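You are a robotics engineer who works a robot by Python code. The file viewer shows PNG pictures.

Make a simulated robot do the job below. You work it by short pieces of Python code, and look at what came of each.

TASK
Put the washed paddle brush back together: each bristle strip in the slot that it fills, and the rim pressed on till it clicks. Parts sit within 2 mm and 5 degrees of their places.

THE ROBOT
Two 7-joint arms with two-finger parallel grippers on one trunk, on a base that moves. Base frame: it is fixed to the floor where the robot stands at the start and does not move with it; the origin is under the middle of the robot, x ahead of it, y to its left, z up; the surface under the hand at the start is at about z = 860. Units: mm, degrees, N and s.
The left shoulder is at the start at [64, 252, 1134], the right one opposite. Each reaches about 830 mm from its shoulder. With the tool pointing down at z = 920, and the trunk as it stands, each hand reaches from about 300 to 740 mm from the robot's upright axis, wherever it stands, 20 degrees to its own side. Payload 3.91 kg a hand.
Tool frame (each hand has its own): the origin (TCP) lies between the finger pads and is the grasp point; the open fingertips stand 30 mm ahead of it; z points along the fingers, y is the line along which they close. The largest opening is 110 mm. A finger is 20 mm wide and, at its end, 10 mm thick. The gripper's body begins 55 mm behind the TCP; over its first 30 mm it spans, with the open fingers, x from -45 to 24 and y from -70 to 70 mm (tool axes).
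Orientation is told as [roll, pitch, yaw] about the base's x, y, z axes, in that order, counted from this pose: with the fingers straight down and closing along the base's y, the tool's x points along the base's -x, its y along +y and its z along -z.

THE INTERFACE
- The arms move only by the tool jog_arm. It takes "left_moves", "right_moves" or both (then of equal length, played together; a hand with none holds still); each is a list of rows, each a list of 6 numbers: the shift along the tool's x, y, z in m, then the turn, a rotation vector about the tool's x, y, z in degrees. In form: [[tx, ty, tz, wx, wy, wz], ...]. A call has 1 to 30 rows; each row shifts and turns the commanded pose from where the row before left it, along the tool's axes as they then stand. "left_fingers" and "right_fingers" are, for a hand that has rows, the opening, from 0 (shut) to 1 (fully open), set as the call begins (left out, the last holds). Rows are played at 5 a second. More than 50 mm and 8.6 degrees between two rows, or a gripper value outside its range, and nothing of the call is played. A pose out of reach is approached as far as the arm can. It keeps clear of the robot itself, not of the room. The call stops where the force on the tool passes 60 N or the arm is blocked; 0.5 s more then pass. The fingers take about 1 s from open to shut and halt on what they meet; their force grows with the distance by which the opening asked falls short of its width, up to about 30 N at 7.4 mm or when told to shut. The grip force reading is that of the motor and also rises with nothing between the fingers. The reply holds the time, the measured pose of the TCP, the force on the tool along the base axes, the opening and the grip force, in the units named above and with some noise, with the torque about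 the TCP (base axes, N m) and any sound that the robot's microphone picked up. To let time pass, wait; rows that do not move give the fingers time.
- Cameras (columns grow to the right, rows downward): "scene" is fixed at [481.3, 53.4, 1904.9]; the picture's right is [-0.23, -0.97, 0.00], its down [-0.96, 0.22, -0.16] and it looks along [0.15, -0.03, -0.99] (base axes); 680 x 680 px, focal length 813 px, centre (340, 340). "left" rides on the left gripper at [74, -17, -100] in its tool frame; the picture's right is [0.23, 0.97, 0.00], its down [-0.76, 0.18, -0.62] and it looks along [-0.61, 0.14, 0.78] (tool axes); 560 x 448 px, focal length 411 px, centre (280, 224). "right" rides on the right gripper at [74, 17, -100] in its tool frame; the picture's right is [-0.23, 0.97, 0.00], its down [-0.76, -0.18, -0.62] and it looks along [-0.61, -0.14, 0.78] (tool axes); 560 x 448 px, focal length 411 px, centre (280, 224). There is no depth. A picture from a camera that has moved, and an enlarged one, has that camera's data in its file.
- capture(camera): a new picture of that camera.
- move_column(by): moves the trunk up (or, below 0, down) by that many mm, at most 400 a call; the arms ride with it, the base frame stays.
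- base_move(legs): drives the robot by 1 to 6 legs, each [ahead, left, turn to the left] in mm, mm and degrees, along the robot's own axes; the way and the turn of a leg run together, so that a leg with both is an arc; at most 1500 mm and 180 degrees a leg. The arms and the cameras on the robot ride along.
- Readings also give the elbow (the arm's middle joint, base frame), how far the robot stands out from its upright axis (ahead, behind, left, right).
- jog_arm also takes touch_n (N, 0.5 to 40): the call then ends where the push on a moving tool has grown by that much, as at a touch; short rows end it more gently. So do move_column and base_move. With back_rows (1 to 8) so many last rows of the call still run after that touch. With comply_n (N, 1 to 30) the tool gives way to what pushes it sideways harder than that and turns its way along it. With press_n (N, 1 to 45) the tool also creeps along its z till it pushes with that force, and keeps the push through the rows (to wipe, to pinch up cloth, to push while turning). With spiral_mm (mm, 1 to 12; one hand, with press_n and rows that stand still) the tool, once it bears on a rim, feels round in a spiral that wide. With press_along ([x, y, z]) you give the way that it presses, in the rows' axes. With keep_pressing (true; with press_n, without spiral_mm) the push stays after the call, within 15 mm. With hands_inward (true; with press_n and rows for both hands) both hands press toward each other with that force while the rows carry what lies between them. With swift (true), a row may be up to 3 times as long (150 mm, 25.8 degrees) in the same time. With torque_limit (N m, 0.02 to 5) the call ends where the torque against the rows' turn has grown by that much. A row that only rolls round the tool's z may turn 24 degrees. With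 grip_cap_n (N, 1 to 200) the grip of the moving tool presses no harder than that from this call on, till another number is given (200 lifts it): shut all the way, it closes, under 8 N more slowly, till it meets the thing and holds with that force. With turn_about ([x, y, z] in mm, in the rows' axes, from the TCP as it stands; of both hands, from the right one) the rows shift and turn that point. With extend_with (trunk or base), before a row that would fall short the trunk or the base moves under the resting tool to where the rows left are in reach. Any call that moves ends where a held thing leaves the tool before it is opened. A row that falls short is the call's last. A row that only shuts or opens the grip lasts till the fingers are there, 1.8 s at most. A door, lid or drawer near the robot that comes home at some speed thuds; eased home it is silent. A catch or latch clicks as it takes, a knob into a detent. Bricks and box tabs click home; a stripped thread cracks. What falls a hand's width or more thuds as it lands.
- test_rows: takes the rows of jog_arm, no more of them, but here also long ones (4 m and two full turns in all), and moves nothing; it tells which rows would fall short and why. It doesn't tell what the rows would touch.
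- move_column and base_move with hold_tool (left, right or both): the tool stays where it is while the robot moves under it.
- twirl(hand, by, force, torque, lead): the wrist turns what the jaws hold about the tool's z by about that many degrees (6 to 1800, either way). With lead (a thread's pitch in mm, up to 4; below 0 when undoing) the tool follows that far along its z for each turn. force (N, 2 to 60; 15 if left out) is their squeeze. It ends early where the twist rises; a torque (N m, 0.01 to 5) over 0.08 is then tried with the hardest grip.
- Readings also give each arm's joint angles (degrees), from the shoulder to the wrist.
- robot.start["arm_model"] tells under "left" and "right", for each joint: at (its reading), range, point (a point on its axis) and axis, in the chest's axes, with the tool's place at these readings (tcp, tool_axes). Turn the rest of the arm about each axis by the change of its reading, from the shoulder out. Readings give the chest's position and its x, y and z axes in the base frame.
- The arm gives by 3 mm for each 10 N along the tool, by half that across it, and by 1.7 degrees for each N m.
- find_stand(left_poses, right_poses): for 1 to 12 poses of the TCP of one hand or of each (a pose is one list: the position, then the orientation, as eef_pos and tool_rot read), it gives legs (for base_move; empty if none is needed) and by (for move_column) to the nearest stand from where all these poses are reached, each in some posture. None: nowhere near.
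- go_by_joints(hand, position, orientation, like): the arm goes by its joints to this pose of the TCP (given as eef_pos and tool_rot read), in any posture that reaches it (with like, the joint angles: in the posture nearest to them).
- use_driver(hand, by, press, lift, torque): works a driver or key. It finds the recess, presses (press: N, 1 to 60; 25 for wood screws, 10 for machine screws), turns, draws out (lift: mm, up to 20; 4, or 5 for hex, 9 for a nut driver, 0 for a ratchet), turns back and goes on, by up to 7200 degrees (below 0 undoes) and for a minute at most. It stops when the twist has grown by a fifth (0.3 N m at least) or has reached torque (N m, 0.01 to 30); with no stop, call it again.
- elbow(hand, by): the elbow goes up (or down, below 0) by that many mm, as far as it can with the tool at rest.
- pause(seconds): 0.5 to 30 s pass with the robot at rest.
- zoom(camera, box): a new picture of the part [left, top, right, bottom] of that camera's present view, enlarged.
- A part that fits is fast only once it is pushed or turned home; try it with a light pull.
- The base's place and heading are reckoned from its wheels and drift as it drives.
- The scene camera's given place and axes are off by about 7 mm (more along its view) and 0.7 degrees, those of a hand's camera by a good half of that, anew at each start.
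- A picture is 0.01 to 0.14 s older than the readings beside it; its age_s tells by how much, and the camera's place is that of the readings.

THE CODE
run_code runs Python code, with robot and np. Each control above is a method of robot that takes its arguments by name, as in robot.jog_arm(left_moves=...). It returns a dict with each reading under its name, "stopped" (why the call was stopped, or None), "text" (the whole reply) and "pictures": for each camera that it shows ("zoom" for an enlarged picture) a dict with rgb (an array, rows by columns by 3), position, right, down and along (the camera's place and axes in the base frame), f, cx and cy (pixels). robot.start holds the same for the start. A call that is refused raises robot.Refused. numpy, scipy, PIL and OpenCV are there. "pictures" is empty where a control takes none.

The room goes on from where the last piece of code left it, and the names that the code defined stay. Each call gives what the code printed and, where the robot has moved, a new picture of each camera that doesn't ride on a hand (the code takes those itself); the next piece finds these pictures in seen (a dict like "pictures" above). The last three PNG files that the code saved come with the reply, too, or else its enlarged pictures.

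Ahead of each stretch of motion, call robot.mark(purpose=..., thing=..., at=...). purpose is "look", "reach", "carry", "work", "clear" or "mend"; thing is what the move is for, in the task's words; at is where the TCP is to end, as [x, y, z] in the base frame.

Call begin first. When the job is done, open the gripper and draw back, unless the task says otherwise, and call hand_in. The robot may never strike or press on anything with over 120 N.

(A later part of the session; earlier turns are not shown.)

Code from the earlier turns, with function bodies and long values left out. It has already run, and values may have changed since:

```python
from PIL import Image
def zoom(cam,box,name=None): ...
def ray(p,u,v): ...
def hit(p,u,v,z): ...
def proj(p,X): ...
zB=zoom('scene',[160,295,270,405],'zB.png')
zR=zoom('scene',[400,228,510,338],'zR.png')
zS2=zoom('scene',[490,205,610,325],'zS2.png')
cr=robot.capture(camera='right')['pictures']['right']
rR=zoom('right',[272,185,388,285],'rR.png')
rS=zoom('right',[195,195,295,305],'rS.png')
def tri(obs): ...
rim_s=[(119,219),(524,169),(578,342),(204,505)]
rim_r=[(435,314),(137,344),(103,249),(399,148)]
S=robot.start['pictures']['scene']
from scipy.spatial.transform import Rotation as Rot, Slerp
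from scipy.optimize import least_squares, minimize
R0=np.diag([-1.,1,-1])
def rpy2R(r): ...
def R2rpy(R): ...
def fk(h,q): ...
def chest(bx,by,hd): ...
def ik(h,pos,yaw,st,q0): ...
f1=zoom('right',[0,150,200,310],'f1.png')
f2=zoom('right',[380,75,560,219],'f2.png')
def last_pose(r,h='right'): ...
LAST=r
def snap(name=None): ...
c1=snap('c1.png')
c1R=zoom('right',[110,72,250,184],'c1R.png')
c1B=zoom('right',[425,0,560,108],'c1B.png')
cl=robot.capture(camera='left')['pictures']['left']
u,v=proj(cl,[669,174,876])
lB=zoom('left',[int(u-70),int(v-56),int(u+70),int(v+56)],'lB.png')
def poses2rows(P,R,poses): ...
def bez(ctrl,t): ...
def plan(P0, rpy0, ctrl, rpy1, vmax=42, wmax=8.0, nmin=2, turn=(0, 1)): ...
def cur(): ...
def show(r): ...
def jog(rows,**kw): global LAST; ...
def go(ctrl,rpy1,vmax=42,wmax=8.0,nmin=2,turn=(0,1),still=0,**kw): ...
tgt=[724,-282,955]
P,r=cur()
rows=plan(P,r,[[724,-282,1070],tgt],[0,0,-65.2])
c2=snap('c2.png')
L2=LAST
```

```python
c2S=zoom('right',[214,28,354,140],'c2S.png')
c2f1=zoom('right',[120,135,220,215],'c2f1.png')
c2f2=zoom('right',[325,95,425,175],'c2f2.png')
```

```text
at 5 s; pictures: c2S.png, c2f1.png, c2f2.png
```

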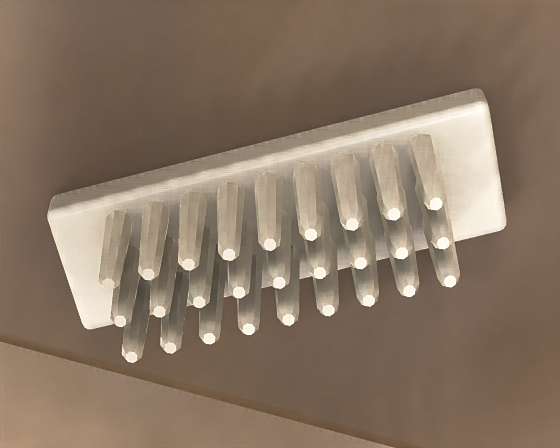

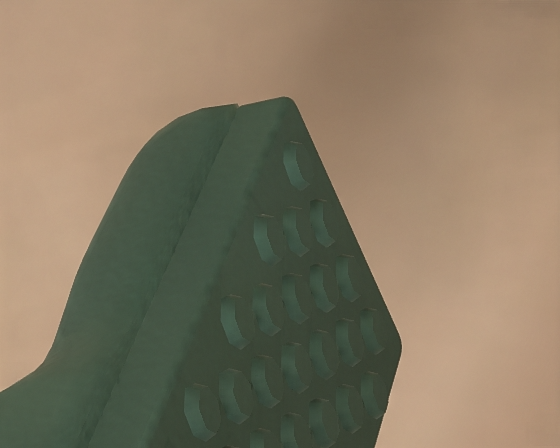

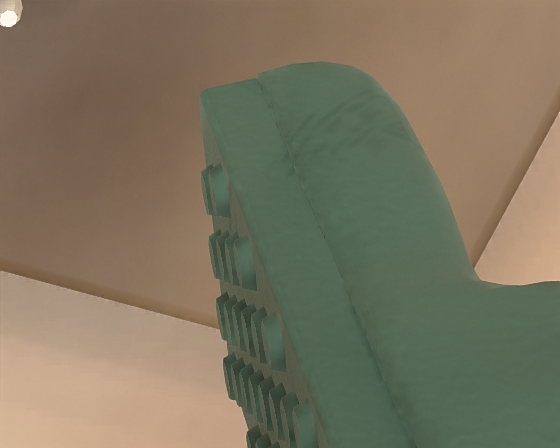

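```python
import cv2
from scipy.ndimage import map_coordinates, gaussian_filter
def edge_pts(img,a,b,w=5,n=30,m=0.12):
    a=np.array(a,float);b=np.array(b,float);d=(b-a)/np.linalg.norm(b-a);nn=np.array([-d[1],d[0]]);out=[]
    s=np.arange(-w,w+.01,.25)
    for t in np.linspace(m,1-m,n):
        c=a+(b-a)*t; xy=c+s[:,None]*nn
        if xy.min()<1 or xy[:,0].max()>img.shape[1]-2 or xy[:,1].max()>img.shape[0]-2: continue
        v=map_coordinates(img,[xy[:,1]-.5,xy[:,0]-.5],order=1); g=np.abs(np.gradient(gaussian_filter(v,2.5))); k=g.argmax()
        if 1<k<len(s)-2: out.append(c+nn*(s[k]+.25*(g[k-1]-g[k+1])/(2*(g[k-1]-2*g[k]+g[k+1])-1e-9)))
    return np.array(out)
def fitline(P):
    vx,vy,x,y=cv2.fitLine(P.astype(np.float32),cv2.DIST_HUBER,0.3,0.01,0.01).ravel(); return np.array([-vy,vx,vy*x-vx*y],float)
def quad(p,pts,ch=0,w=5):
    img=p['rgb'][...,ch].astype(float); L=[fitline(edge_pts(img,pts[i],pts[(i+1)%4],w)) for i in range(4)]
    o=[np.cross(L[i-1],L[i]) for i in range(4)]; return np.array([c[:2]/c[2] for c in o])
def Rc(p):
    M=np.array([p['right'],p['down'],p['along']],float).T; U,_,Vt=np.linalg.svd(M); return U@Vt
def corr(p,x,od=None):
    M=Rc(p); pos=np.array(p['position'])+M@x[:3]; M=M@Rot.from_rotvec(np.radians(x[3:6])).as_matrix()
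    if od is not None:
        Z=Rot.from_euler('z',od[2],degrees=True).as_matrix(); pos=Z@pos+[od[0],od[1],0]; M=Z@M
    q=dict(p);q.update(position=pos,right=M[:,0],down=M[:,1],along=M[:,2]);return q
OBS=[] # (point, picture, kind, uv)
def addq(nm,p,kind,pts,ch=0,idx=range(4),w=5):
    Q=quad(p,pts,ch,w)
    for i in idx: OBS.append((f'{nm}{i}',p,kind,Q[i]))
    return Q
print(addq('rim',zR,'scene',rim_s,2)); print(addq('rim',rR,'right0',rim_r,2)); print(addq('rim',c1R,'right',[(461,328),(149,367),(78,241),(368,106)],2))
SL=dict(red=[(129,158),(588,135),(548,523),(98,414)],s1=[(161,172),(232,178),(204,411),(132,405)],s2=[(267,167),(339,172),(308,437),(236,431)],s3=[(373,161),(446,167),(413,462),(340,456)],s4=[(481,155),(553,161),(517,488),(444,482)])
for k in ('s2','s3','s4'): addq(k+'_',zB,'scene',SL[k])
print(addq('s2_',c1B,'right',[(361,321),(298,316),(407,47),(476,53)]))
print(addq('s3_',c1B,'right',[(262,327),(199,322),(311,20),(381,27)]))
print(addq('s2_',lB,'left',[(304,322),(258,300),(336,163),(384,187)]))
print(addq('s3_',lB,'left',[(231,298),(184,276),(267,118),(318,142)]))
print(addq('s4_',lB,'left',[(157,274),(108,251),(197,71),(249,96)]))
def tips(p,guess,r=7):
    g=p['rgb'].astype(float).mean(2);o=[]
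    for u,v in guess:
        for _ in range(3):
            y,x=np.mgrid[int(v)-r-2:int(v)+r+3,int(u)-r-2:int(u)+r+3]; m=((x+.5-u)**2+(y+.5-v)**2)<=r*r; G=g[y,x]
            w=np.clip(G-(G[m].max()-22),0,10)*m; u=((x+.5)*w).sum()/w.sum(); v=((y+.5)*w).sum()/w.sum()
        o.append((u,v))
    return np.array(o)
T=tips(c2S,[(436,204),(450,281),(132,357),(108,283)]); print(T)
for i in range(4): OBS.append((f'Ct{i}',c2S,'right',T[i]))
# scene view of the same tips
OBS.append(('Ct0',zS2,'scene',np.array([286,74.])));OBS.pop()
OBS.append(('Ct1',zS2,'scene',np.array([308.5,43.5])));OBS.append(('Ct2',zS2,'scene',np.array([404.5,154.5])))
OBS.append(('Ct1',rS,'right0',np.array([266.5,417])))
def toolcam(p,L):
    P,R=last_pose(L); q=dict(p); M=Rc(p); q.update(position=np.array([74.2,17,-100.]) if 0 else R.T@(np.array(p['position'])-P),right=R.T@M[:,0],down=R.T@M[:,1],along=R.T@M[:,2]); return q
np.set_printoptions(precision=3)
for p,L in ((cr,robot.start),(c1,r if isinstance(r,dict) else None),(c2,L2)):
    if L: t=toolcam(p,L); print(t['position'],t['right'],t['along'])
np.set_printoptions(precision=2)
im=cv2.resize(zS2['rgb'][20:250,210:440],None,fx=3,fy=3,interpolation=cv2.INTER_CUBIC); Image.fromarray(im).save('a.png')
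im=cv2.resize(rS['rgb'][275:435,165:325],None,fx=4,fy=4,interpolation=cv2.INTER_CUBIC); Image.fromarray(im).save('b.png')
```

```text
[[118.07 219.  ]
 [523.85 169.27]
 [578.27 341.8 ]
 [204.39 505.4 ]]
[[435.28 314.85]
 [137.25 344.86]
 [102.24 249.18]
 [398.46 147.52]]
[[461.87 329.24]
 [148.74 367.6 ]
 [ 77.44 241.55]
 [367.58 105.68]]
[[360.75 321.18]
 [297.23 315.92]
 [407.35  47.26]
 [476.85  53.73]]
[[261.58 327.57]
 [197.77 322.53]
 [311.23  20.3 ]
 [381.49  26.79]]
[[303.69 322.16]
 [257.52 301.17]
 [337.09 162.85]
 [385.44 187.04]]
[[230.79 298.45]
 [183.4  276.87]
 [268.81 117.72]
 [318.87 142.65]]
[[156.48 274.09]
 [107.78 251.88]
 [197.59  70.22]
 [249.68  96.41]]
[[436.12 203.98]
 [450.15 281.53]
 [131.35 357.58]
 [106.17 285.42]]
[ 74.3    15.226 -99.427] [-0.228  0.974 -0.002] [-0.607 -0.141  0.782]
[ 73.438  16.4   -98.415] [-0.226  0.974 -0.001] [-0.607 -0.14   0.782]
at 5 s; pictures: a.png, b.png
```

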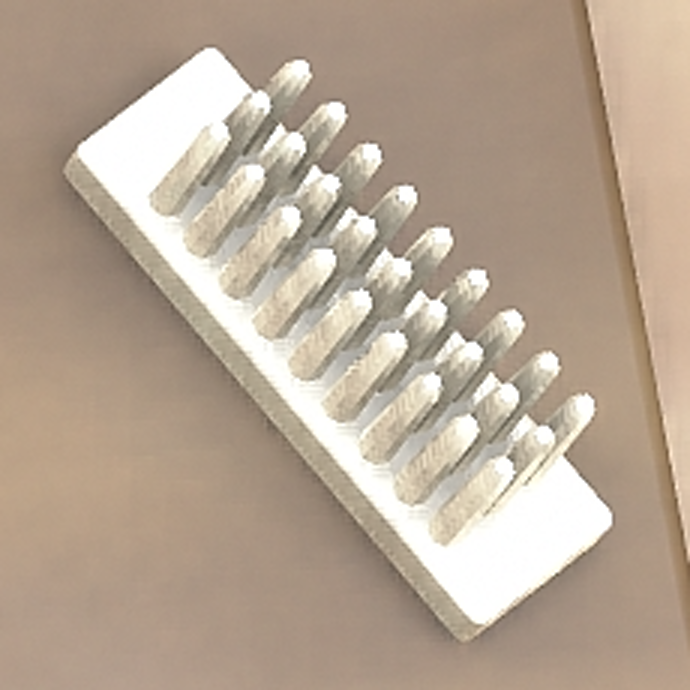

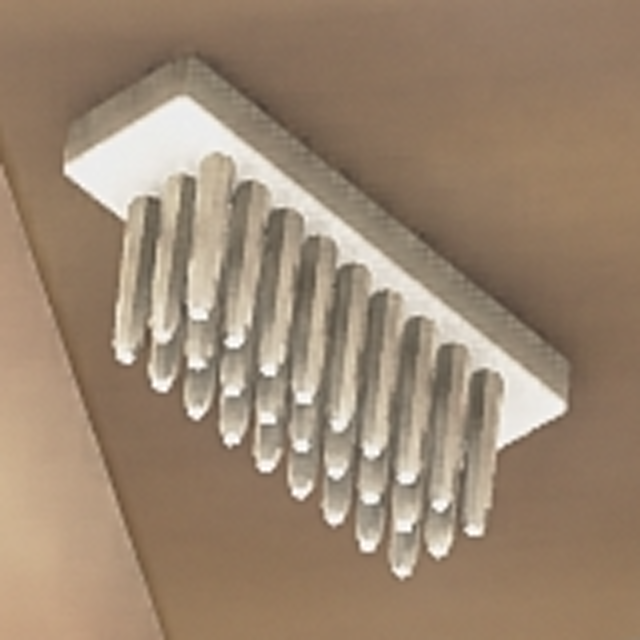

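```python
OBS=[o for o in OBS if not o[0].startswith('Ct')]
T[3]=[108,283]
for i in range(4):
    OBS.append((f'Ct{i}',c2S,'right',T[i]))
    OBS.append((f'Ct{i}',zS2,'scene',np.array([(217,130),(300,67),(585,401),(504,463)][i])/3+[210,20]))
    OBS.append((f'Ct{i}',rS,'right0',np.array([(475,529),(402,570),(125,356),(199,313)][i])/4+[165,275]))
MT=R0.T@Rc(cr); TT=np.array([74,17.3,-100.])
def tool_of(p):
    R=Rc(p)@MT.T; return np.array(p['position'])-R@TT,R
def intool(p):
    q=dict(p); q.update(position=TT,right=MT[:,0],down=MT[:,1],along=MT[:,2]); return q
for p in (cr,c1,c2): P,R=tool_of(p); print(P,R2rpy(R))
FO=[(f1,110,1,-1,(310,41)),(f1,110,-1,-1,(378,164)),(f2,110,1,1,(167,63)),(f2,110,-1,1,(167,231)),(c2f1,63.8,1,-1,(291,94)),(c2f1,63.8,-1,-1,(403,346)),(c2f2,63.8,1,1,(199,91))]
def BA(verbose=True):
    names=sorted({o[0] for o in OBS}); names=[n for n in names if sum(o[0]==n for o in OBS)>1]
    obs=[o for o in OBS if o[0] in names]
    X0=np.array([tri([(o[1],*o[3]) for o in obs if o[0]==n])[0] for n in names])
    pics={}
    for o in obs: pics.setdefault(id(o[1]),(o[1],o[2],[],[])); pics[id(o[1])][2].append(names.index(o[0])); pics[id(o[1])][3].append(o[3])
    groups=[[i for i,n in enumerate(names) if n.startswith(g)] for g in ('rim','s','Ct','Bt','At','Dt')]
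    def f(x,rep=False):
        xr,xs,xl,od,fg=x[:6],x[6:12],x[12:18],x[18:21],x[21:24]; X=x[24:].reshape(-1,3); res=[]
        for p,k,ii,uv in pics.values():
            q={'right':lambda:corr(p,xr),'right0':lambda:corr(p,xr,od),'scene':lambda:corr(p,xs),'left':lambda:corr(p,xl)}[k]()
            e=proj(q,X[ii])-np.array(uv); mmpp=np.linalg.norm(X[ii].mean(0)-q['position'])/p['f']
            res.append((e*mmpp/np.hypot(0.1,0.6*mmpp)).ravel())
            if rep: print(k,names[ii[0]],len(ii),'rms mm %.2f'%(np.sqrt((e**2).mean())*mmpp))
        for p,w,sx,sy,uv in FO:
            e=proj(corr(intool(p),xr),[sx*fg[0],sy*(w/2+fg[1]),fg[2]])-uv; res.append(e*150/p['f']/0.15)
            if rep: print('finger',e*150/p['f'])
        for g in groups:
            if g: res.append((X[g,2]-X[g,2].mean())/0.15)
        res+=[xr/[3,3,4,.35,.35,.35],xs/[6,6,10,.6,.6,.6],xl/[3,3,4,.35,.35,.35],od/[3,3,.3],(fg-[10,.5,30])/[1,1,.7]]
        return np.concatenate(res)
    x0=np.r_[np.zeros(21),10,.5,30,X0.ravel()]; s=least_squares(f,x0); x=s.x
    sd=np.sqrt(np.diag(np.linalg.inv(s.jac.T@s.jac)))
    if verbose: f(x,True)
    print('right',x[:6],sd[:6],'\nscene',x[6:12],'\nleft',x[12:18],'\nodo',x[18:21],'finger',x[21:24],sd[21:24])
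    return x,dict(zip(names,x[24:].reshape(-1,3)))
XC,PT=BA()
for k,v in PT.items(): print(k,v)
```

```text
[ 408.2 -142.7 1166. ] [0. 0. 0.]
[ 592.55  -11.17 1166.08] [-0.02  0.02 -0.03]
[ 724.11 -282.46  951.95] [  0.27   0.13 -65.33]
scene rim0 4 rms mm 0.06
right0 rim0 4 rms mm 0.15
right rim0 4 rms mm 0.12
scene s2_0 12 rms mm 0.04
right s2_0 8 rms mm 0.07
left s2_0 12 rms mm 0.05
right Ct0 4 rms mm 0.06
scene Ct0 4 rms mm 0.10
right0 Ct0 4 rms mm 0.08
finger [0.17 0.21]
finger [ 0.21 -0.06]
finger [-0.11 -0.08]
finger [-0.02 -0.07]
finger [-0.2   0.12]
finger [-0.08  0.16]
finger [ 0.05 -0.14]
right [ 4.21  1.9   3.89 -0.01 -0.26  0.  ] [0.19 0.47 0.8  0.08 0.06 0.06] 
scene [-0.74 -3.44  4.4  -0.09 -0.38 -0.35] 
left [ 4.22  1.73  2.03 -0.    0.24 -0.12] 
odo [ 5.12  4.7  -0.11] finger [ 9.86  1.17 29.98] [0.07 0.2  0.68]
Ct0 [ 740.56 -261.38  891.97]
Ct1 [ 743.93 -268.59  891.98]
Ct2 [ 714.12 -282.75  891.97]
Ct3 [ 710.73 -275.48  891.98]
rim0 [716.92 -97.37 879.18]
rim1 [ 708.71 -182.53  879.29]
rim2 [ 670.51 -184.48  879.35]
rim3 [ 653.9  -100.53  879.29]
s2_0 [703.94 190.19 873.6 ]
s2_1 [699.34 176.   873.61]
s2_2 [646.49 193.15 873.65]
s2_3 [651.13 207.36 873.64]
s3_0 [700.25 168.31 873.62]
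s3_1 [695.64 154.07 873.62]
s3_2 [636.61 173.29 873.66]
s3_3 [641.23 187.5  873.65]
s4_0 [696.55 146.39 873.61]
s4_1 [691.89 132.15 873.6 ]
s4_2 [626.55 153.3  873.62]
s4_3 [631.28 167.6  873.61]
at 5 s; pictures: none, as the robot has not moved
```

```python
def cR(p): return corr(p,XC[:6])
def cS(p): return corr(p,XC[6:12])
def cL(p): return corr(p,XC[12:18])
Cc=np.mean([PT[f'Ct{i}'] for i in range(4)],0);print(Cc)
def desc(P): return P.mean(0),[round(float(np.linalg.norm(P[i]-P[(i+1)%4])),2) for i in range(4)],[round(float(np.degrees(np.arctan2(*(P[(i+1)%4]-P[i])[[1,0]]))),1) for i in range(4)]
for z in (872,873,874,875,876,877):
    print(z,desc(np.array([hit(cR(c2S),*q,z) for q in [(47,216),(487,98),(508,229),(85,331)]])), np.array([hit(cS(zS2),*q,z) for q in [(235,70),(281.5,34),(415.5,192.5),(369,229.5)]]).mean(0))
def height_of(p,uv,xy):
    zs=np.arange(850,900,.05); e=[np.linalg.norm(proj(p,[xy[0],xy[1],z])-uv) for z in zs]; return zs[np.argmin(e)],min(e)
r0=corr(rS,XC[:6],XC[18:21])
t=hit(r0,165+187/4,275+94/4,874);print(t,height_of(r0,[165+191/4,275+53/4],t))
t=hit(cL(lB),107.8,251.9,873.6);print('slot floor',height_of(cL(lB),[113,239],t))
t=hit(cL(lB),184,42,873.6);print('red foot',height_of(cL(lB),[187,30],t))
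t=hit(cR(c1B),381.5,26.8,873.6);print('slot floor',height_of(cR(c1B),[368,27],t))
r0=corr(rR,XC[:6],XC[18:21]); t=hit(r0,424,101,879.3);print('rim foot',height_of(r0,[420,79],t))
t=hit(r0,435.3,314.9,879.3);print('rim plate',height_of(r0,[433,306],t))
for k in SL: print(k,desc(np.array([hit(cS(zB),*q,873.6) for q in quad(zB,SL[k])])))
```

```text
[ 727.34 -272.05  891.97]
872 (array([ 727.51, -272.99,  872.  ]), [48.34, 14.14, 48.38, 13.48], [26.1, -64.5, -154.7, 115.3]) [ 727.8 -272.9  872. ]
873 (array([ 727.43, -272.64,  873.  ]), [48.07, 14.06, 48.11, 13.4], [26.1, -64.5, -154.7, 115.3]) [ 727.56 -272.59  873.  ]
874 (array([ 727.36, -272.3 ,  874.  ]), [47.8, 13.98, 47.84, 13.33], [26.1, -64.5, -154.7, 115.3]) [ 727.33 -272.27  874.  ]
875 (array([ 727.28, -271.95,  875.  ]), [47.52, 13.9, 47.56, 13.25], [26.1, -64.5, -154.7, 115.3]) [ 727.09 -271.95  875.  ]
876 (array([ 727.2 , -271.61,  876.  ]), [47.25, 13.82, 47.29, 13.17], [26.1, -64.5, -154.7, 115.3]) [ 726.86 -271.64  876.  ]
877 (array([ 727.12, -271.26,  877.  ]), [46.98, 13.74, 47.02, 13.1], [26.1, -64.5, -154.7, 115.3]) [ 726.62 -271.32  877.  ]
[ 703.7  -276.09  874.  ] (np.float64(869.2999999999824), np.float64(0.4726476523258382))
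slot floor (np.float64(866.9999999999845), np.float64(0.4622949783305304))
red foot (np.float64(867.2499999999843), np.float64(2.282073767557802))
slot floor (np.float64(868.4999999999832), np.float64(5.919851015075359))
rim foot (np.float64(869.6999999999821), np.float64(1.6176912571655502))
rim plate (np.float64(875.5499999999768), np.float64(0.24237381353492018))
red (array([671.81, 181.25, 873.6 ]), [95.81, 81.56, 95.8, 53.8], [-99.6, 162.0, 63.7, -18.0])
s1 (array([682.01, 212.63, 873.6 ]), [14.96, 49.12, 14.98, 49.2], [-108.1, 162.0, 72.2, -18.0])
s2 (array([675.23, 191.69, 873.6 ]), [14.99, 55.61, 15.02, 55.61], [-107.9, 162.1, 72.1, -18.0])
s3 (array([668.43, 170.77, 873.6 ]), [15.04, 62.12, 15.03, 62.14], [-108.1, 162.0, 72.0, -18.0])
s4 (array([661.6 , 149.85, 873.6 ]), [15.04, 68.71, 15.09, 68.62], [-108.0, 162.0, 71.6, -18.0])
at 5 s; pictures: none, as the robot has not moved
```

```python
def cur():
    P,R=tool_of(snap()); r=R2rpy(R)
    if r[2]>60: r[2]-=360
    return P,r
def where(): P,r=cur(); print('TCP',P,r); return P,r
tgt=[727.3,-272.05,908.7]
robot.mark(purpose='reach',thing='shortest bristle strip',at=tgt)
go([[727.3,-272.05,938],tgt],[0,0,-64.7],vmax=16); where()
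c3=snap('c3.png'); c3S=zoom('right',[180,70,380,230],'c3S.png')
print(proj(cR(c3S),[PT[f'Ct{i}'] for i in range(4)]))
```

```text
t 6.0 pos [728.8, -270.9, 920.2] rot [0.7, 0.0, -64.8] F [-5.4, -3.3, 18.9] M [0.34, -0.46, 0.01] w 63.0 g 0.0 q [121.6, 58.7, -100.9, 87.6, -87.4, 82.5, -86.6] stopped None
    right joints allow a turn about the tool's z of: [260.0, -80.0]
    robot x, y, heading: [181.8, 131.9, -0.1]
    chest position: [227.9, 130.6, 1143.4]
TCP [ 726.56 -273.24  918.82] [  0.74  -0.03 -64.86]
[[382.38 192.48]
 [393.68 249.69]
 [138.55 304.39]
 [118.84 250.52]]
at 6 s; pictures: scene, c3.png, c3S.png
```

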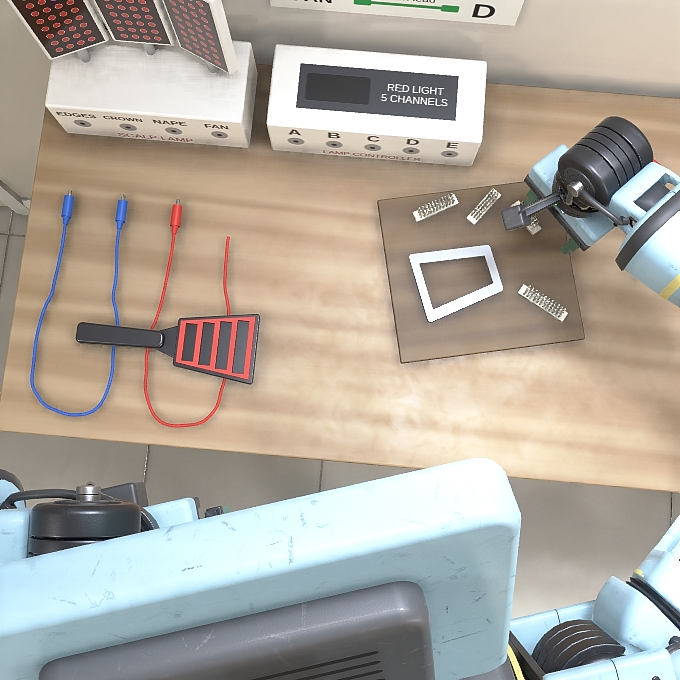

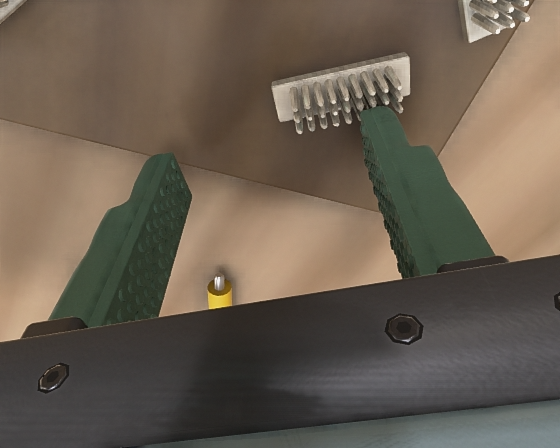

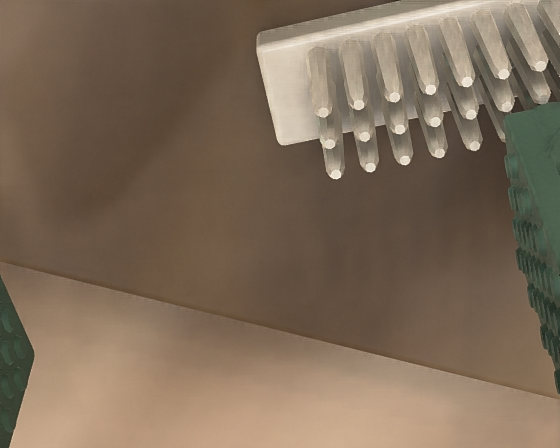

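```python
c3S=zoom('right',[260,35,420,163],'c3S.png')
s3=zoom('scene',[440,150,620,330],'s3.png')
print(LAST['text'])
```

```text
clock: 6.0
left_eef_pos: [463.7, 231.3, 1170.9]
left_tool_rot: [-0.1, -0.2, 0.0]
left_contact_force: [0.1, 0.2, -0.6]
left_moment: [0.0, 0.02, -0.02]
left_width: 109.9
left_gripper_force: 0.0
left_joint angles: [144.5, 30.5, -70.5, 125.4, 129.4, -100.9, 103.1]
left_elbow: [508.3, 527.8, 1282.3]
right_eef_pos: [728.8, -270.9, 920.2]
right_tool_rot: [0.7, 0.0, -64.8]
right_contact_force: [-5.4, -3.3, 18.9]
right_moment: [0.34, -0.46, 0.01]
right_width: 63.0
right_gripper_force: 0.0
right_joint angles: [121.6, 58.7, -100.9, 87.6, -87.4, 82.5, -86.6]
right_elbow: [447.3, -391.3, 1143.1]
right joints allow a turn about the tool's z of: [260.0, -80.0]
trunk travel left (down, up): [-398.0, 117.0]
robot x, y, heading: [181.8, 131.9, -0.1]
stands out: [605.0, 293.0, 467.0, 590.0]
chest position: [227.9, 130.6, 1143.4]
chest axes: [[0.8919, -0.001, -0.4522], [0.0009, 1.0, -0.0005], [0.4522, 0.0, 0.8919]]
at 6 s; pictures: c3S.png, s3.png
```

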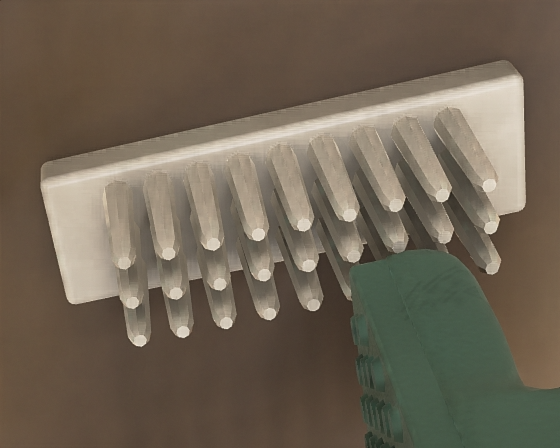

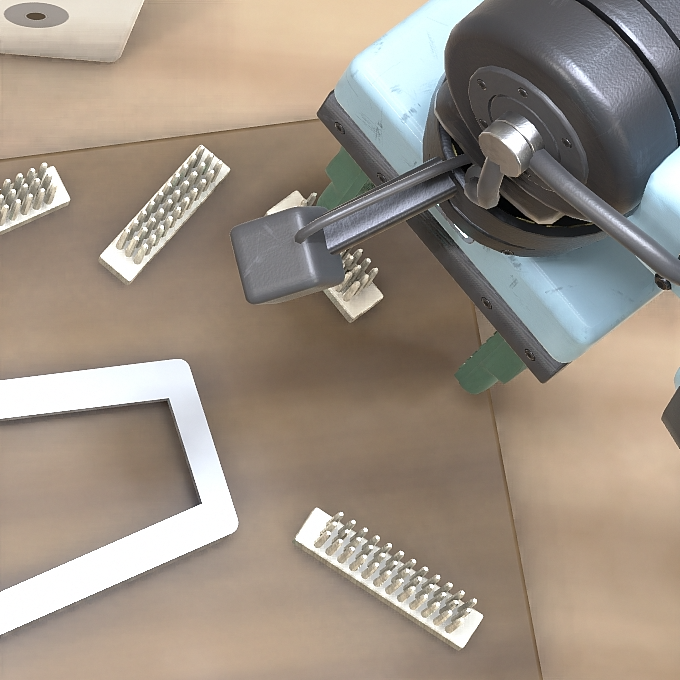

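```python
T=tips(c3S,[(489,185),(493,268),(139,340),(124,262)],r=6)
Q=np.array([hit(cR(c3S),*t,892) for t in T]); print(desc(Q))
c=Q.mean(0); d=Q[0]+Q[1]-Q[2]-Q[3]; yaw=np.degrees(np.arctan2(d[1],d[0]))-90; print(yaw)
P,r=cur(); tgt=[c[0],c[1],938]
robot.mark(purpose='mend',thing='shortest bristle strip',at=tgt)
R=rpy2R(r); R1=rpy2R([0.3,0,yaw])
rows=poses2rows(P,R,[(P+[0,0,8],R),(P+[0,0,18],R),(P*0.8+0.2*np.array([c[0],c[1],P[2]])+[0,0,24],R),(P*0.3+0.7*np.array([c[0],c[1],P[2]])+[0,0,26],R1),(np.array([c[0],c[1],P[2]+24]),R1)])
jog(rows); where()
c4=snap('c4.png'); c4S=zoom('right',[200,45,360,173],'c4S.png')
```

```text
(array([ 748.04, -249.96,  892.  ]), [8.08, 33.28, 8.34, 32.9], [-64.2, -155.2, 113.1, 24.3])
-65.4348449447927
t 7.4 pos [748.4, -247.4, 932.9] rot [-0.7, -0.1, -65.0] F [-0.6, 0.0, 0.3] M [0.03, -0.03, 0.03] w 63.5 g 0.1 q [122.1, 53.2, -99.7, 83.3, -86.4, 85.5, -85.4] stopped None
    right joints allow a turn about the tool's z of: [260.0, -80.0]
    robot x, y, heading: [181.9, 132.0, -0.0]
    chest position: [229.8, 129.0, 1143.9]
TCP [ 748.51 -248.26  931.38] [ -0.69  -0.13 -64.92]
at 7 s; pictures: scene, c4.png, c4S.png
```

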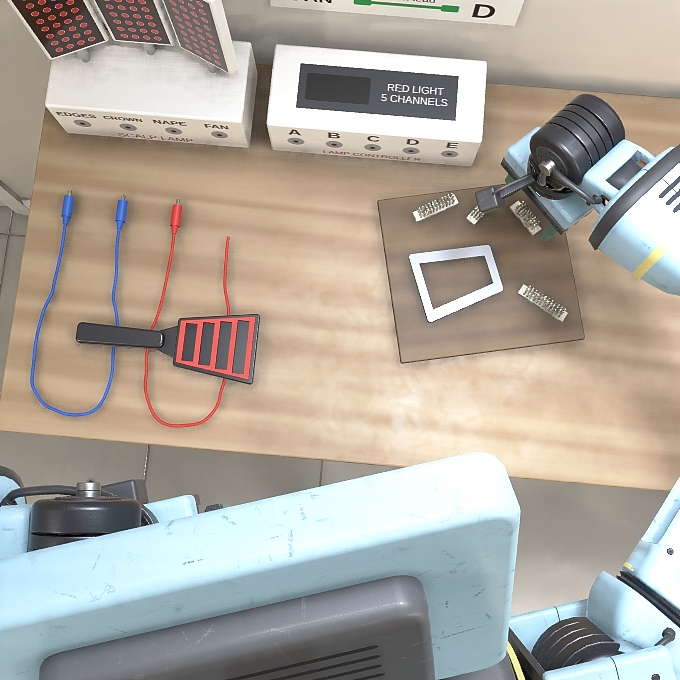

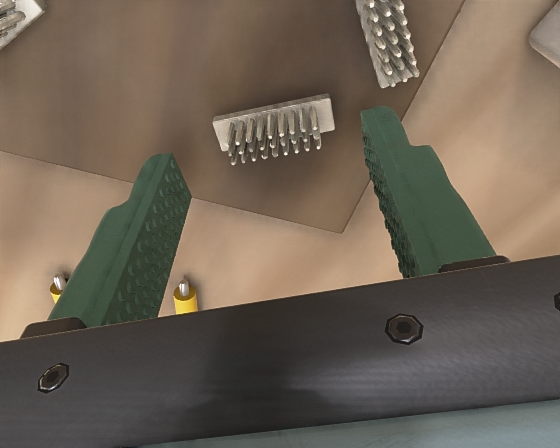

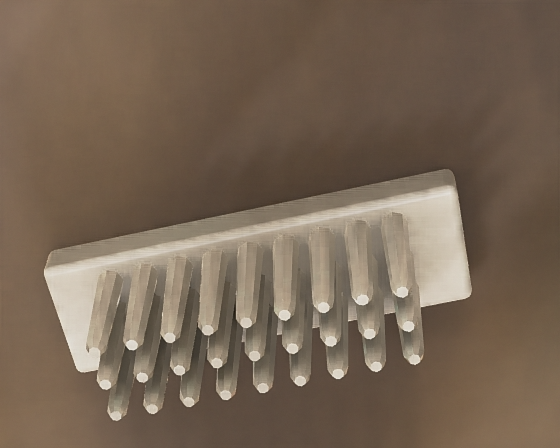

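```python
def grid(n,span): return np.array([[x,y,0.] for x in (4,0,-4) for y in np.linspace(-span/2,span/2,n)])
def tipmap(p,rad):
    g=p['rgb'].astype(np.float32).mean(2); k=int(rad+3); y,x=np.mgrid[-k:k+1,-k:k+1]; rr=np.hypot(x,y)
    a=np.clip(rad+.5-rr,0,1); b=np.clip(rad+2.8-rr,0,1)-np.clip(rad+.9-rr,0,1)
    return cv2.filter2D(g,-1,(a/a.sum()-b/b.sum()).astype(np.float32))
def find_tips(p,uv,rad,sr):
    m=tipmap(p,rad);o=[]
    for u,v in uv:
        x0,y0=int(u),int(v)
        if not(sr+2<x0<m.shape[1]-sr-2 and sr+2<y0<m.shape[0]-sr-2): o.append((u,v,0));continue
        W=m[y0-sr:y0+sr+1,x0-sr:x0+sr+1]; j,i=np.unravel_index(W.argmax(),W.shape); y,x=y0-sr+j,x0-sr+i
        if i in(0,2*sr) or j in(0,2*sr): o.append((u,v,0));continue
        dx=(m[y,x-1]-m[y,x+1])/(2*(m[y,x-1]-2*m[y,x]+m[y,x+1])-1e-9); dy=(m[y-1,x]-m[y+1,x])/(2*(m[y-1,x]-2*m[y,x]+m[y+1,x])-1e-9)
        o.append((x+dx+.5,y+dy+.5,m[y,x]))
    return np.array(o)
def fit_strip(q,n,span,c0,yaw0,free=(0,1,5),sr=9,name=None,rp=(0,0)):
    # q: corrected picture; strip frame = tool frame at that yaw, origin in the middle of the bristle tips
    x=np.r_[c0,rp[0],rp[1],yaw0,span].astype(float); free=list(free)
    pts=lambda x: x[:3]+grid(n,x[6])@rpy2R(x[3:6]).T
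    sc=q['f']/((np.array(c0)-q['position'])@q['along'])
    for it in range(3):
        D=find_tips(q,proj(q,pts(x)),0.55*sc,sr if it==0 else 5); ok=D[:,2]>14
        def f(y):
            z=x.copy();z[free]=y; return (proj(q,pts(z))-D[:,:2])[ok].ravel()
        s=least_squares(f,x[free],loss='soft_l1',f_scale=.5); x[free]=s.x
    print('strip',x,'n',ok.sum(),'rms px %.2f'%np.sqrt((s.fun**2).mean()))
    if name:
        im=q['rgb'].copy()
        for u,v in proj(q,pts(x)): cv2.circle(im,(int(u),int(v)),1,(255,0,0),-1)
        Image.fromarray(im).save(name)
    return x,D,ok
Q=np.array([hit(cR(c4S),*t,892) for t in [(402,292),(415,359),(116,415),(94,352)]]); print(desc(Q))
x4,D4,ok4=fit_strip(cR(c4S),9,33,Q.mean(0),-65.4,name='a.png')
fit_strip(cR(c4S),9,33,Q.mean(0),-65.4,free=(0,1,5,6));
fit_strip(cR(c4S),9,33,Q.mean(0),-65.4,free=(0,1,2,3,4,5));
fit_strip(cR(c2S),9,33,Cc,-64.7,free=(0,1,5,6));
fit_strip(cR(c3S),9,33,c,-65.4,free=(0,1,5,6));
```

```text
(array([ 749.08, -249.14,  892.  ]), [7.89, 33.09, 7.88, 33.1], [-65.1, -155.8, 114.9, 24.2])
strip [ 749.11 -249.22  892.      0.      0.    -65.81   33.  ] n 27 rms px 0.31
strip [ 749.11 -249.22  892.      0.      0.    -65.8    33.08] n 27 rms px 0.26
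strip [ 749.1  -249.11  892.2    -0.37    1.45  -65.99   33.  ] n 27 rms px 0.12
strip [ 727.36 -272.1   891.97    0.      0.    -64.78   32.88] n 27 rms px 0.42
strip [ 747.97 -249.96  892.      0.      0.    -65.88   32.75] n 23 rms px 0.52
at 7 s; pictures: a.png
```

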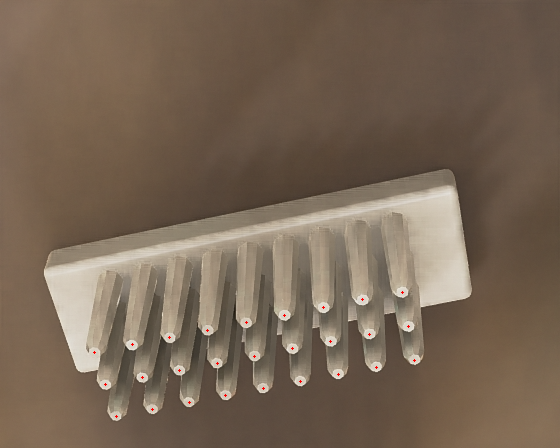

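```python
tgt=[749.1,-249.2,908.7]
robot.mark(purpose='reach',thing='shortest bristle strip',at=tgt)
go([[749.1,-249.2,925],tgt],[0,0,-65.8],vmax=6,turn=(0,.6),right_fingers=47/110,touch_n=4); P,r=where()
c5=snap('c5.png'); c5S=zoom('right',[185,80,365,224],'c5S.png')
x5,D5,ok5=fit_strip(cR(c5S),9,33,x4[:3],-65.8,free=(0,1,5,6),name='a.png')
fit_strip(cR(c5S),9,33,x4[:3],-65.8,free=(0,1,2,3,4,5));
fit_strip(cR(c2S),9,33,Cc,-64.7,free=(0,1,2,3,4,5));
```

```text
t 9.1 pos [749.0, -248.5, 909.9] rot [0.0, -0.1, -66.0] F [-0.4, 0.6, 0.4] M [-0.02, -0.01, -0.01] w 46.9 g 0.1 q [119.7, 53.5, -100.0, 83.3, -87.5, 82.4, -84.6] stopped None
    right joints allow a turn about the tool's z of: [250.0, -80.0]
    robot x, y, heading: [181.9, 132.0, -0.0]
    chest position: [229.8, 128.9, 1143.9]
TCP [ 748.43 -250.11  908.56] [  0.01  -0.05 -66.01]
strip [ 748.59 -249.12  892.      0.      0.    -65.79   32.94] n 27 rms px 0.56
strip [ 748.63 -249.32  891.67   -0.43    1.48  -66.01   33.  ] n 27 rms px 0.36
strip [ 727.42 -272.35  891.34   -0.33    1.9   -64.89   33.  ] n 27 rms px 0.16
at 9 s; pictures: scene, c5.png, c5S.png, a.png
```

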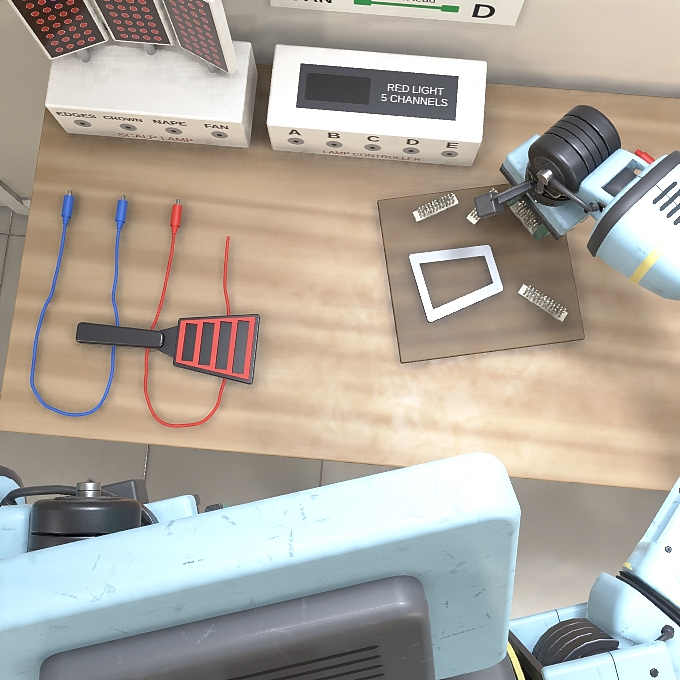

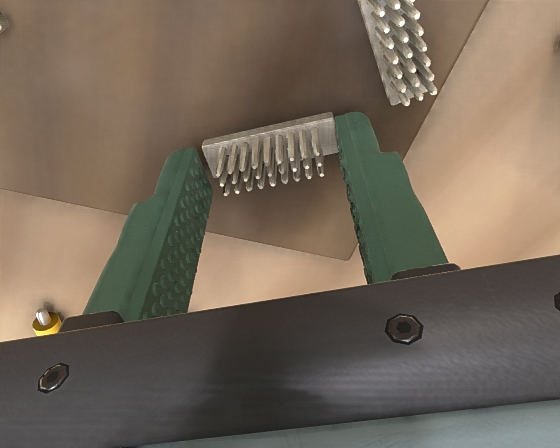

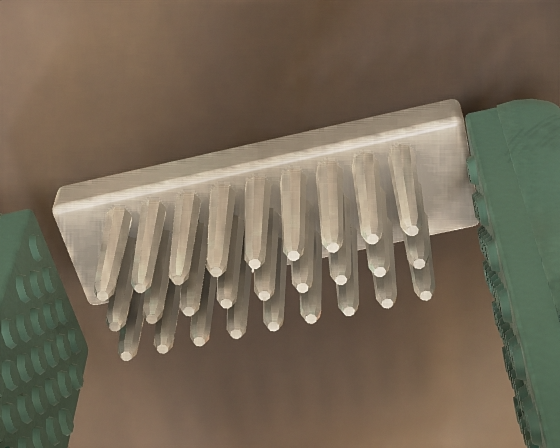

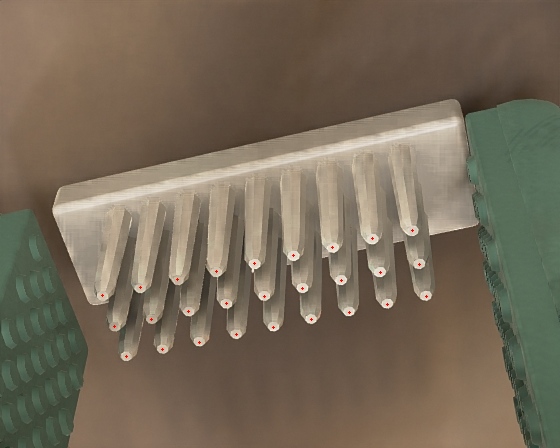

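```python
jog([[0.]*6],right_fingers=0,grip_cap_n=20); P,r=where()
c6S=zoom('right',[185,80,365,224],'c6S.png')
x6,D6,ok6=fit_strip(cR(c6S),9,33,x5[:3],-65.8,free=(0,1,5,6))
fit_strip(cR(c6S),9,33,x5[:3],-65.8,free=(0,1,2,3,4,5));
```

```text
t 10.0 pos [749.1, -248.5, 909.9] rot [0.0, -0.1, -66.0] F [-0.7, -0.3, -0.3] M [0.0, -0.01, -0.01] w 34.8 g 17.1 q [119.6, 53.5, -100.0, 83.3, -87.5, 82.4, -84.6] stopped None
    right_mean force: [0.07, 0.14, -0.03]
    right joints allow a turn about the tool's z of: [250.0, -80.0]
    robot x, y, heading: [181.9, 132.0, -0.0]
    chest position: [229.8, 129.0, 1143.9]
TCP [ 748.46 -250.11  908.46] [  0.02  -0.05 -66.01]
strip [ 748.6  -249.31  892.      0.      0.    -65.85   33.03] n 26 rms px 0.34
strip [ 748.61 -249.33  891.96   -0.45    1.38  -66.11   33.  ] n 26 rms px 0.15
at 10 s; pictures: scene, c6S.png
```

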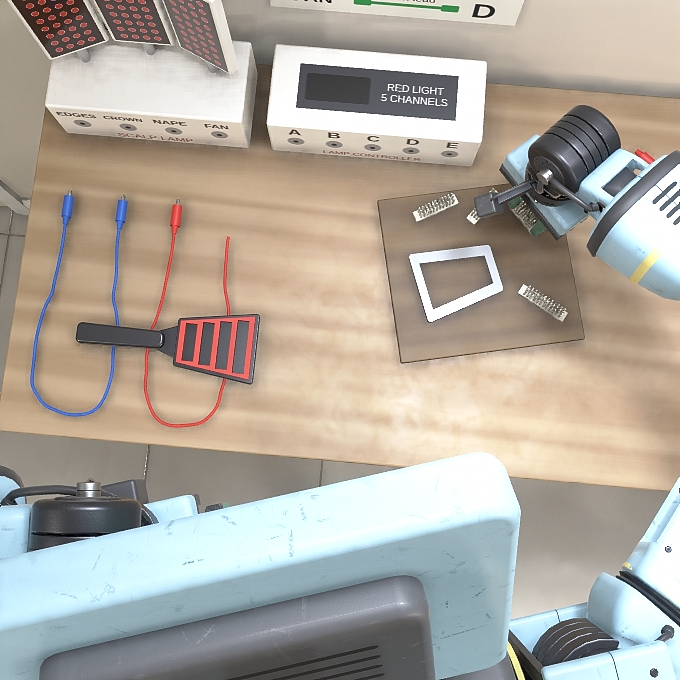

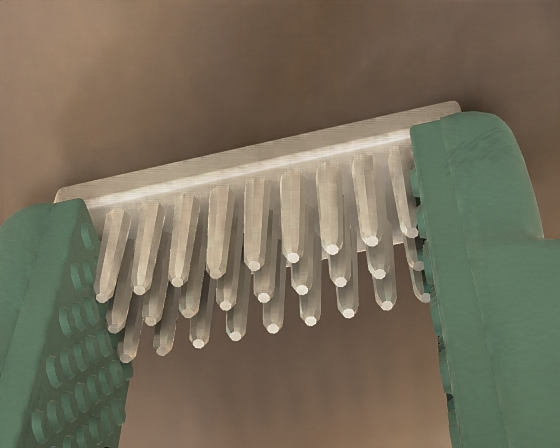

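```python
def inhand(x,p):
    P,R=tool_of(p); return R.T@(x[:3]-P),R.T@rpy2R(x[3:6])
H=inhand(x6,c6S); print(H[0])
tgt=[682.0,212.6,926]
robot.mark(purpose='carry',thing='shortest bristle strip',at=tgt)
P,r=cur(); rows=plan(P,r,[[P[0],P[1],975],[P[0],P[1],990],[682,212.6,1000],tgt],[0,0,-108],turn=(.08,.9)); print(len(rows),robot.test_rows(right_moves=rows)['text'])
jog(rows); where()
c7=snap('c7.png'); c7S=zoom('right',[185,80,365,224]); c7B=zoom('right',[130,40,430,280],'c7B.png')
l7=zoom('left',[122,130,262,242],'l7.png')
```

```text
[ 0.68  0.45 16.46]
15 every row is in reach
t 13.4 pos [684.5, 214.1, 930.6] rot [-0.3, 0.3, -107.8] F [0.3, -0.4, -0.4] M [-0.01, -0.01, 0.0] w 34.8 g 16.8 q [121.3, -3.0, -98.1, 73.2, -83.3, 82.9, 3.2] stopped None
    right joints allow a turn about the tool's z of: [170.0, -170.0]
    robot x, y, heading: [181.9, 132.0, -0.0]
    chest position: [230.4, 129.4, 1141.9]
TCP [682.75 213.72 929.65] [  -0.29    0.42 -107.71]
at 13 s; pictures: scene, c7.png, c7B.png, l7.png
```

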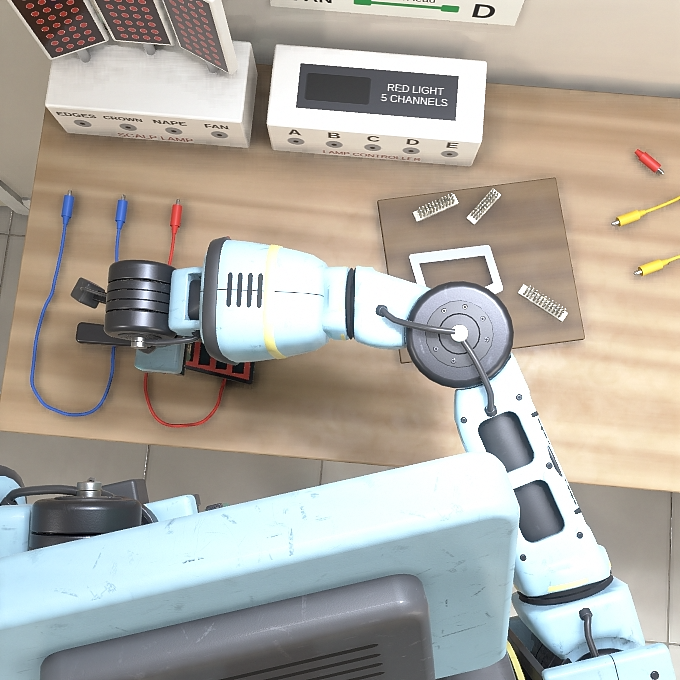

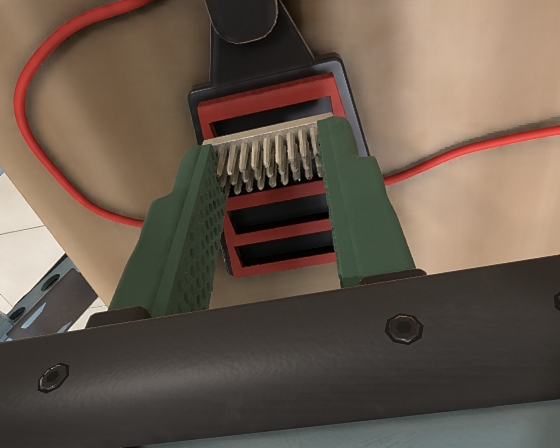

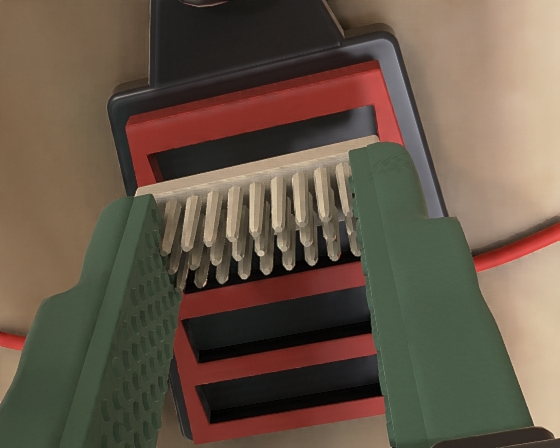

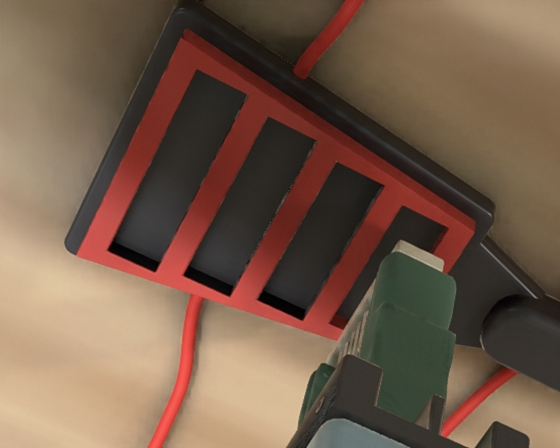

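```python
SLX=[33,11,-11,-33]; SLL=[49.15,55.6,62.1,68.65]
def brush_samples(slots=range(4)):
    o=[]
    for k in slots:
        x,l=SLX[k],SLL[k]
        for y in np.arange(-l/2+1.5,l/2-1.4,1.5): o+=[(x+7.5,y,1,0),(x-7.5,y,-1,0)]
        for xx in np.arange(-6,6.1,.6): o+=[(x+xx,l/2,0,1),(x+xx,-l/2,0,-1)]
    return np.array(o)
def fit_brush(q,x0,free=(0,1,2,5),slots=range(4),name=None):
    Sm=brush_samples(slots); x=np.r_[np.array(x0,float)[:6],0.]; free=list(free)+[6]; rgb=q['rgb'].astype(float)
    red=rgb[...,0]-rgb[...,1]
    W=lambda x,off=0: x[:3]+np.c_[Sm[:,:2]+(off+x[6])*Sm[:,2:],np.zeros(len(Sm))]@rpy2R(x[3:6]).T
    for rng in (3.0,1.6,1.0):
        offs=np.arange(-rng,rng+.001,.05); UV=np.array([proj(q,W(x,o)) for o in offs])
        g=lambda I: map_coordinates(I,[UV[...,1]-.5,UV[...,0]-.5],order=1,cval=np.nan)
        v=g(red); vr=g(rgb[...,0]); good=[];pts=[]
        for i in range(len(Sm)):
            if np.isnan(v[:,i]).any(): continue
            gr=np.gradient(gaussian_filter(vr[:,i],2.5)); k=gr.argmax()
            if k<10 or k>len(offs)-11: continue
            if v[k+10,i]>50 and -12<v[k-10,i]<25 and vr[k-10,i]<105 and vr[k+10,i]-vr[k-10,i]>35: good.append(i);pts.append(UV[k,i])
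        good=np.array(good);pts=np.array(pts)
        def f(y):
            z=x.copy();z[free]=y;R=rpy2R(z[3:6]);o=q['position']
            d=q['along']+np.outer((pts[:,0]-q['cx'])/q['f'],q['right'])+np.outer((pts[:,1]-q['cy'])/q['f'],q['down'])
            ol=R.T@(o-z[:3]);dl=d@R;X=ol+dl*(-ol[2]/dl[:,2:3])
            return np.r_[((X[:,:2]-Sm[good,:2])*Sm[good,2:]).sum(1)-z[6],z[6]*2]
        s=least_squares(f,x[free],loss='cauchy',f_scale=.1*rng); x[free]=s.x
    print('brush',x,'n',len(good),'med %.3f'%np.median(np.abs(s.fun)))
    if name:
        im=q['rgb'].copy()
        for u,v in proj(q,W(x))[good]: im[int(v),int(u)]=(0,255,255)
        Image.fromarray(im).save(name)
    return x
B0=[671.82,181.24,873.6,0,0,-108]
b7=fit_brush(cR(c7B),B0,name='a.png'); fit_brush(cR(c7B),B0,free=(0,1,5)); fit_brush(cR(c7B),B0,free=range(6))
fit_brush(cL(l7),B0,free=(0,1,5));fit_brush(cL(lB),B0,free=(0,1,5))
def held_pose(p,H):
    P,R=tool_of(p); return P+R@H[0],R2rpy(R@H[1])
c,rr=held_pose(c7S,H); print(c,rr)
x7,_,_=fit_strip(cR(c7S),9,33.03,c,rr[2],rp=rr[:2],name='b.png'); print(inhand(x7,c7S)[0])
```

```text
brush [ 671.98  181.64  872.71    0.      0.   -107.74   -0.07] n 227 med 0.043
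brush [ 672.49  182.11  873.6     0.      0.   -107.95   -0.14] n 236 med 0.092
brush [ 672.65  182.17  873.86   -0.33    0.62 -108.     -0.08] n 233 med 0.047
brush [ 671.57  180.64  873.6     0.      0.   -108.13   -0.04] n 376 med 0.050
brush [ 671.81  181.25  873.6     0.      0.   -108.02   -0.04] n 340 med 0.044
[683.34 214.37 913.2 ] [  -0.31    0.47 -107.56]
strip [ 683.31  214.5   913.2    -0.31    0.47 -106.54   33.03] n 16 rms px 2.02
[ 0.8   0.39 16.46]
at 13 s; pictures: a.png, b.png
```

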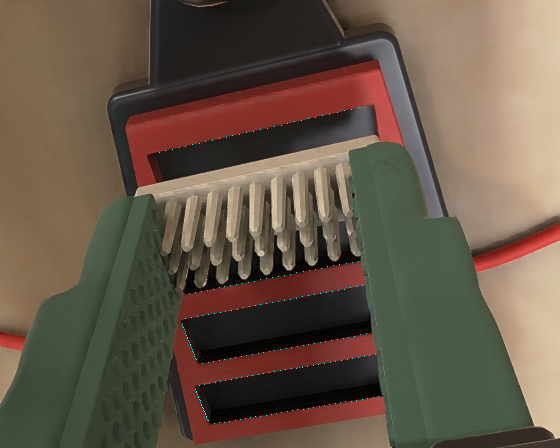

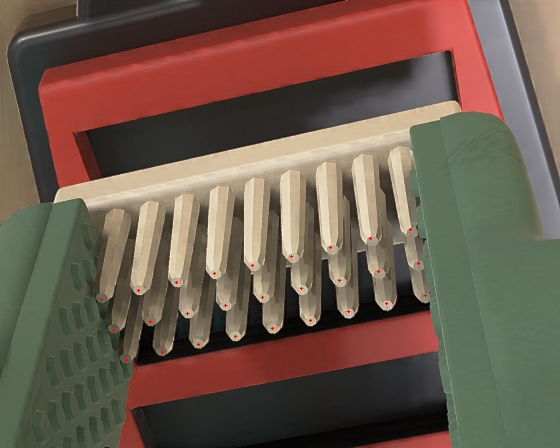

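```python
def hit_t(p,uv,z): return hit(cR(intool(p)),*uv,z)
E=edge_pts(c7S['rgb'][...,1].astype(float),(60,187),(452,100),w=5,n=30,m=.03)
X=np.array([hit_t(c7S,e,39.0) for e in E]); print(np.polyfit(X[:,1],X[:,0],1)*[57.3,1], hit_t(c7S,(55.5,192),38.3),hit_t(c7S,(460,105),38.3))
Rb=rpy2R([0,0,-108]); slot=np.array([682.5,213.3,873.4])
def tcp_for(slot,yaw,gap,H,depth=22.6):
    Rs=rpy2R([0,0,yaw]); R=Rs@H[1].T
    return slot+[0,0,gap+depth]-R@H[0],R2rpy(R)
tgt,rr=tcp_for(slot,-107.9,2.5,H); print(tgt,rr)
robot.mark(purpose='carry',thing='shortest bristle strip',at=[float(v) for v in tgt-[0,0,8]])
go([tgt+[0,0,7],tgt],rr,vmax=5,turn=(0,.7),touch_n=3); where()
c8S=zoom('right',[185,80,365,224],'c8S.png'); c8B=zoom('right',[130,60,430,300]); l8=zoom('left',[185,155,265,219],'l8.png')
b8=fit_brush(cR(c8B),B0); fit_brush(cR(c8B),B0,free=(0,1,5)); fit_brush(cR(c8B),B0,free=range(6)); print(held_pose(c8S,H))
```

```text
[0.19 7.53] [  7.37 -23.67  38.3 ] [ 7.18 24.31 38.3 ]
[681.86 212.81 914.96] [   0.02   -0.05 -108.05]
t 14.6 pos [682.9, 213.2, 915.4] rot [0.3, -0.2, -108.3] F [0.0, -0.1, 0.1] M [0.02, 0.0, -0.01] w 34.8 g 17.1 q [120.2, -3.1, -99.3, 73.4, -84.5, 82.0, 4.1] stopped None
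    right joints allow a turn about the tool's z of: [170.0, -170.0]
    robot x, y, heading: [181.9, 132.0, -0.0]
    chest position: [230.4, 129.5, 1141.9]
TCP [682.62 210.69 914.86] [   0.25   -0.18 -108.24]
brush [ 672.41  179.88  873.11    0.      0.   -107.74   -0.08] n 220 med 0.046
brush [ 672.67  180.18  873.6     0.      0.   -107.83   -0.15] n 222 med 0.062
brush [ 672.82  180.18  873.73   -0.23    0.36 -107.93   -0.08] n 223 med 0.046
(array([683.31, 211.13, 898.4 ]), array([   0.23,   -0.13, -108.09]))
at 15 s; pictures: scene, c8S.png, l8.png
```

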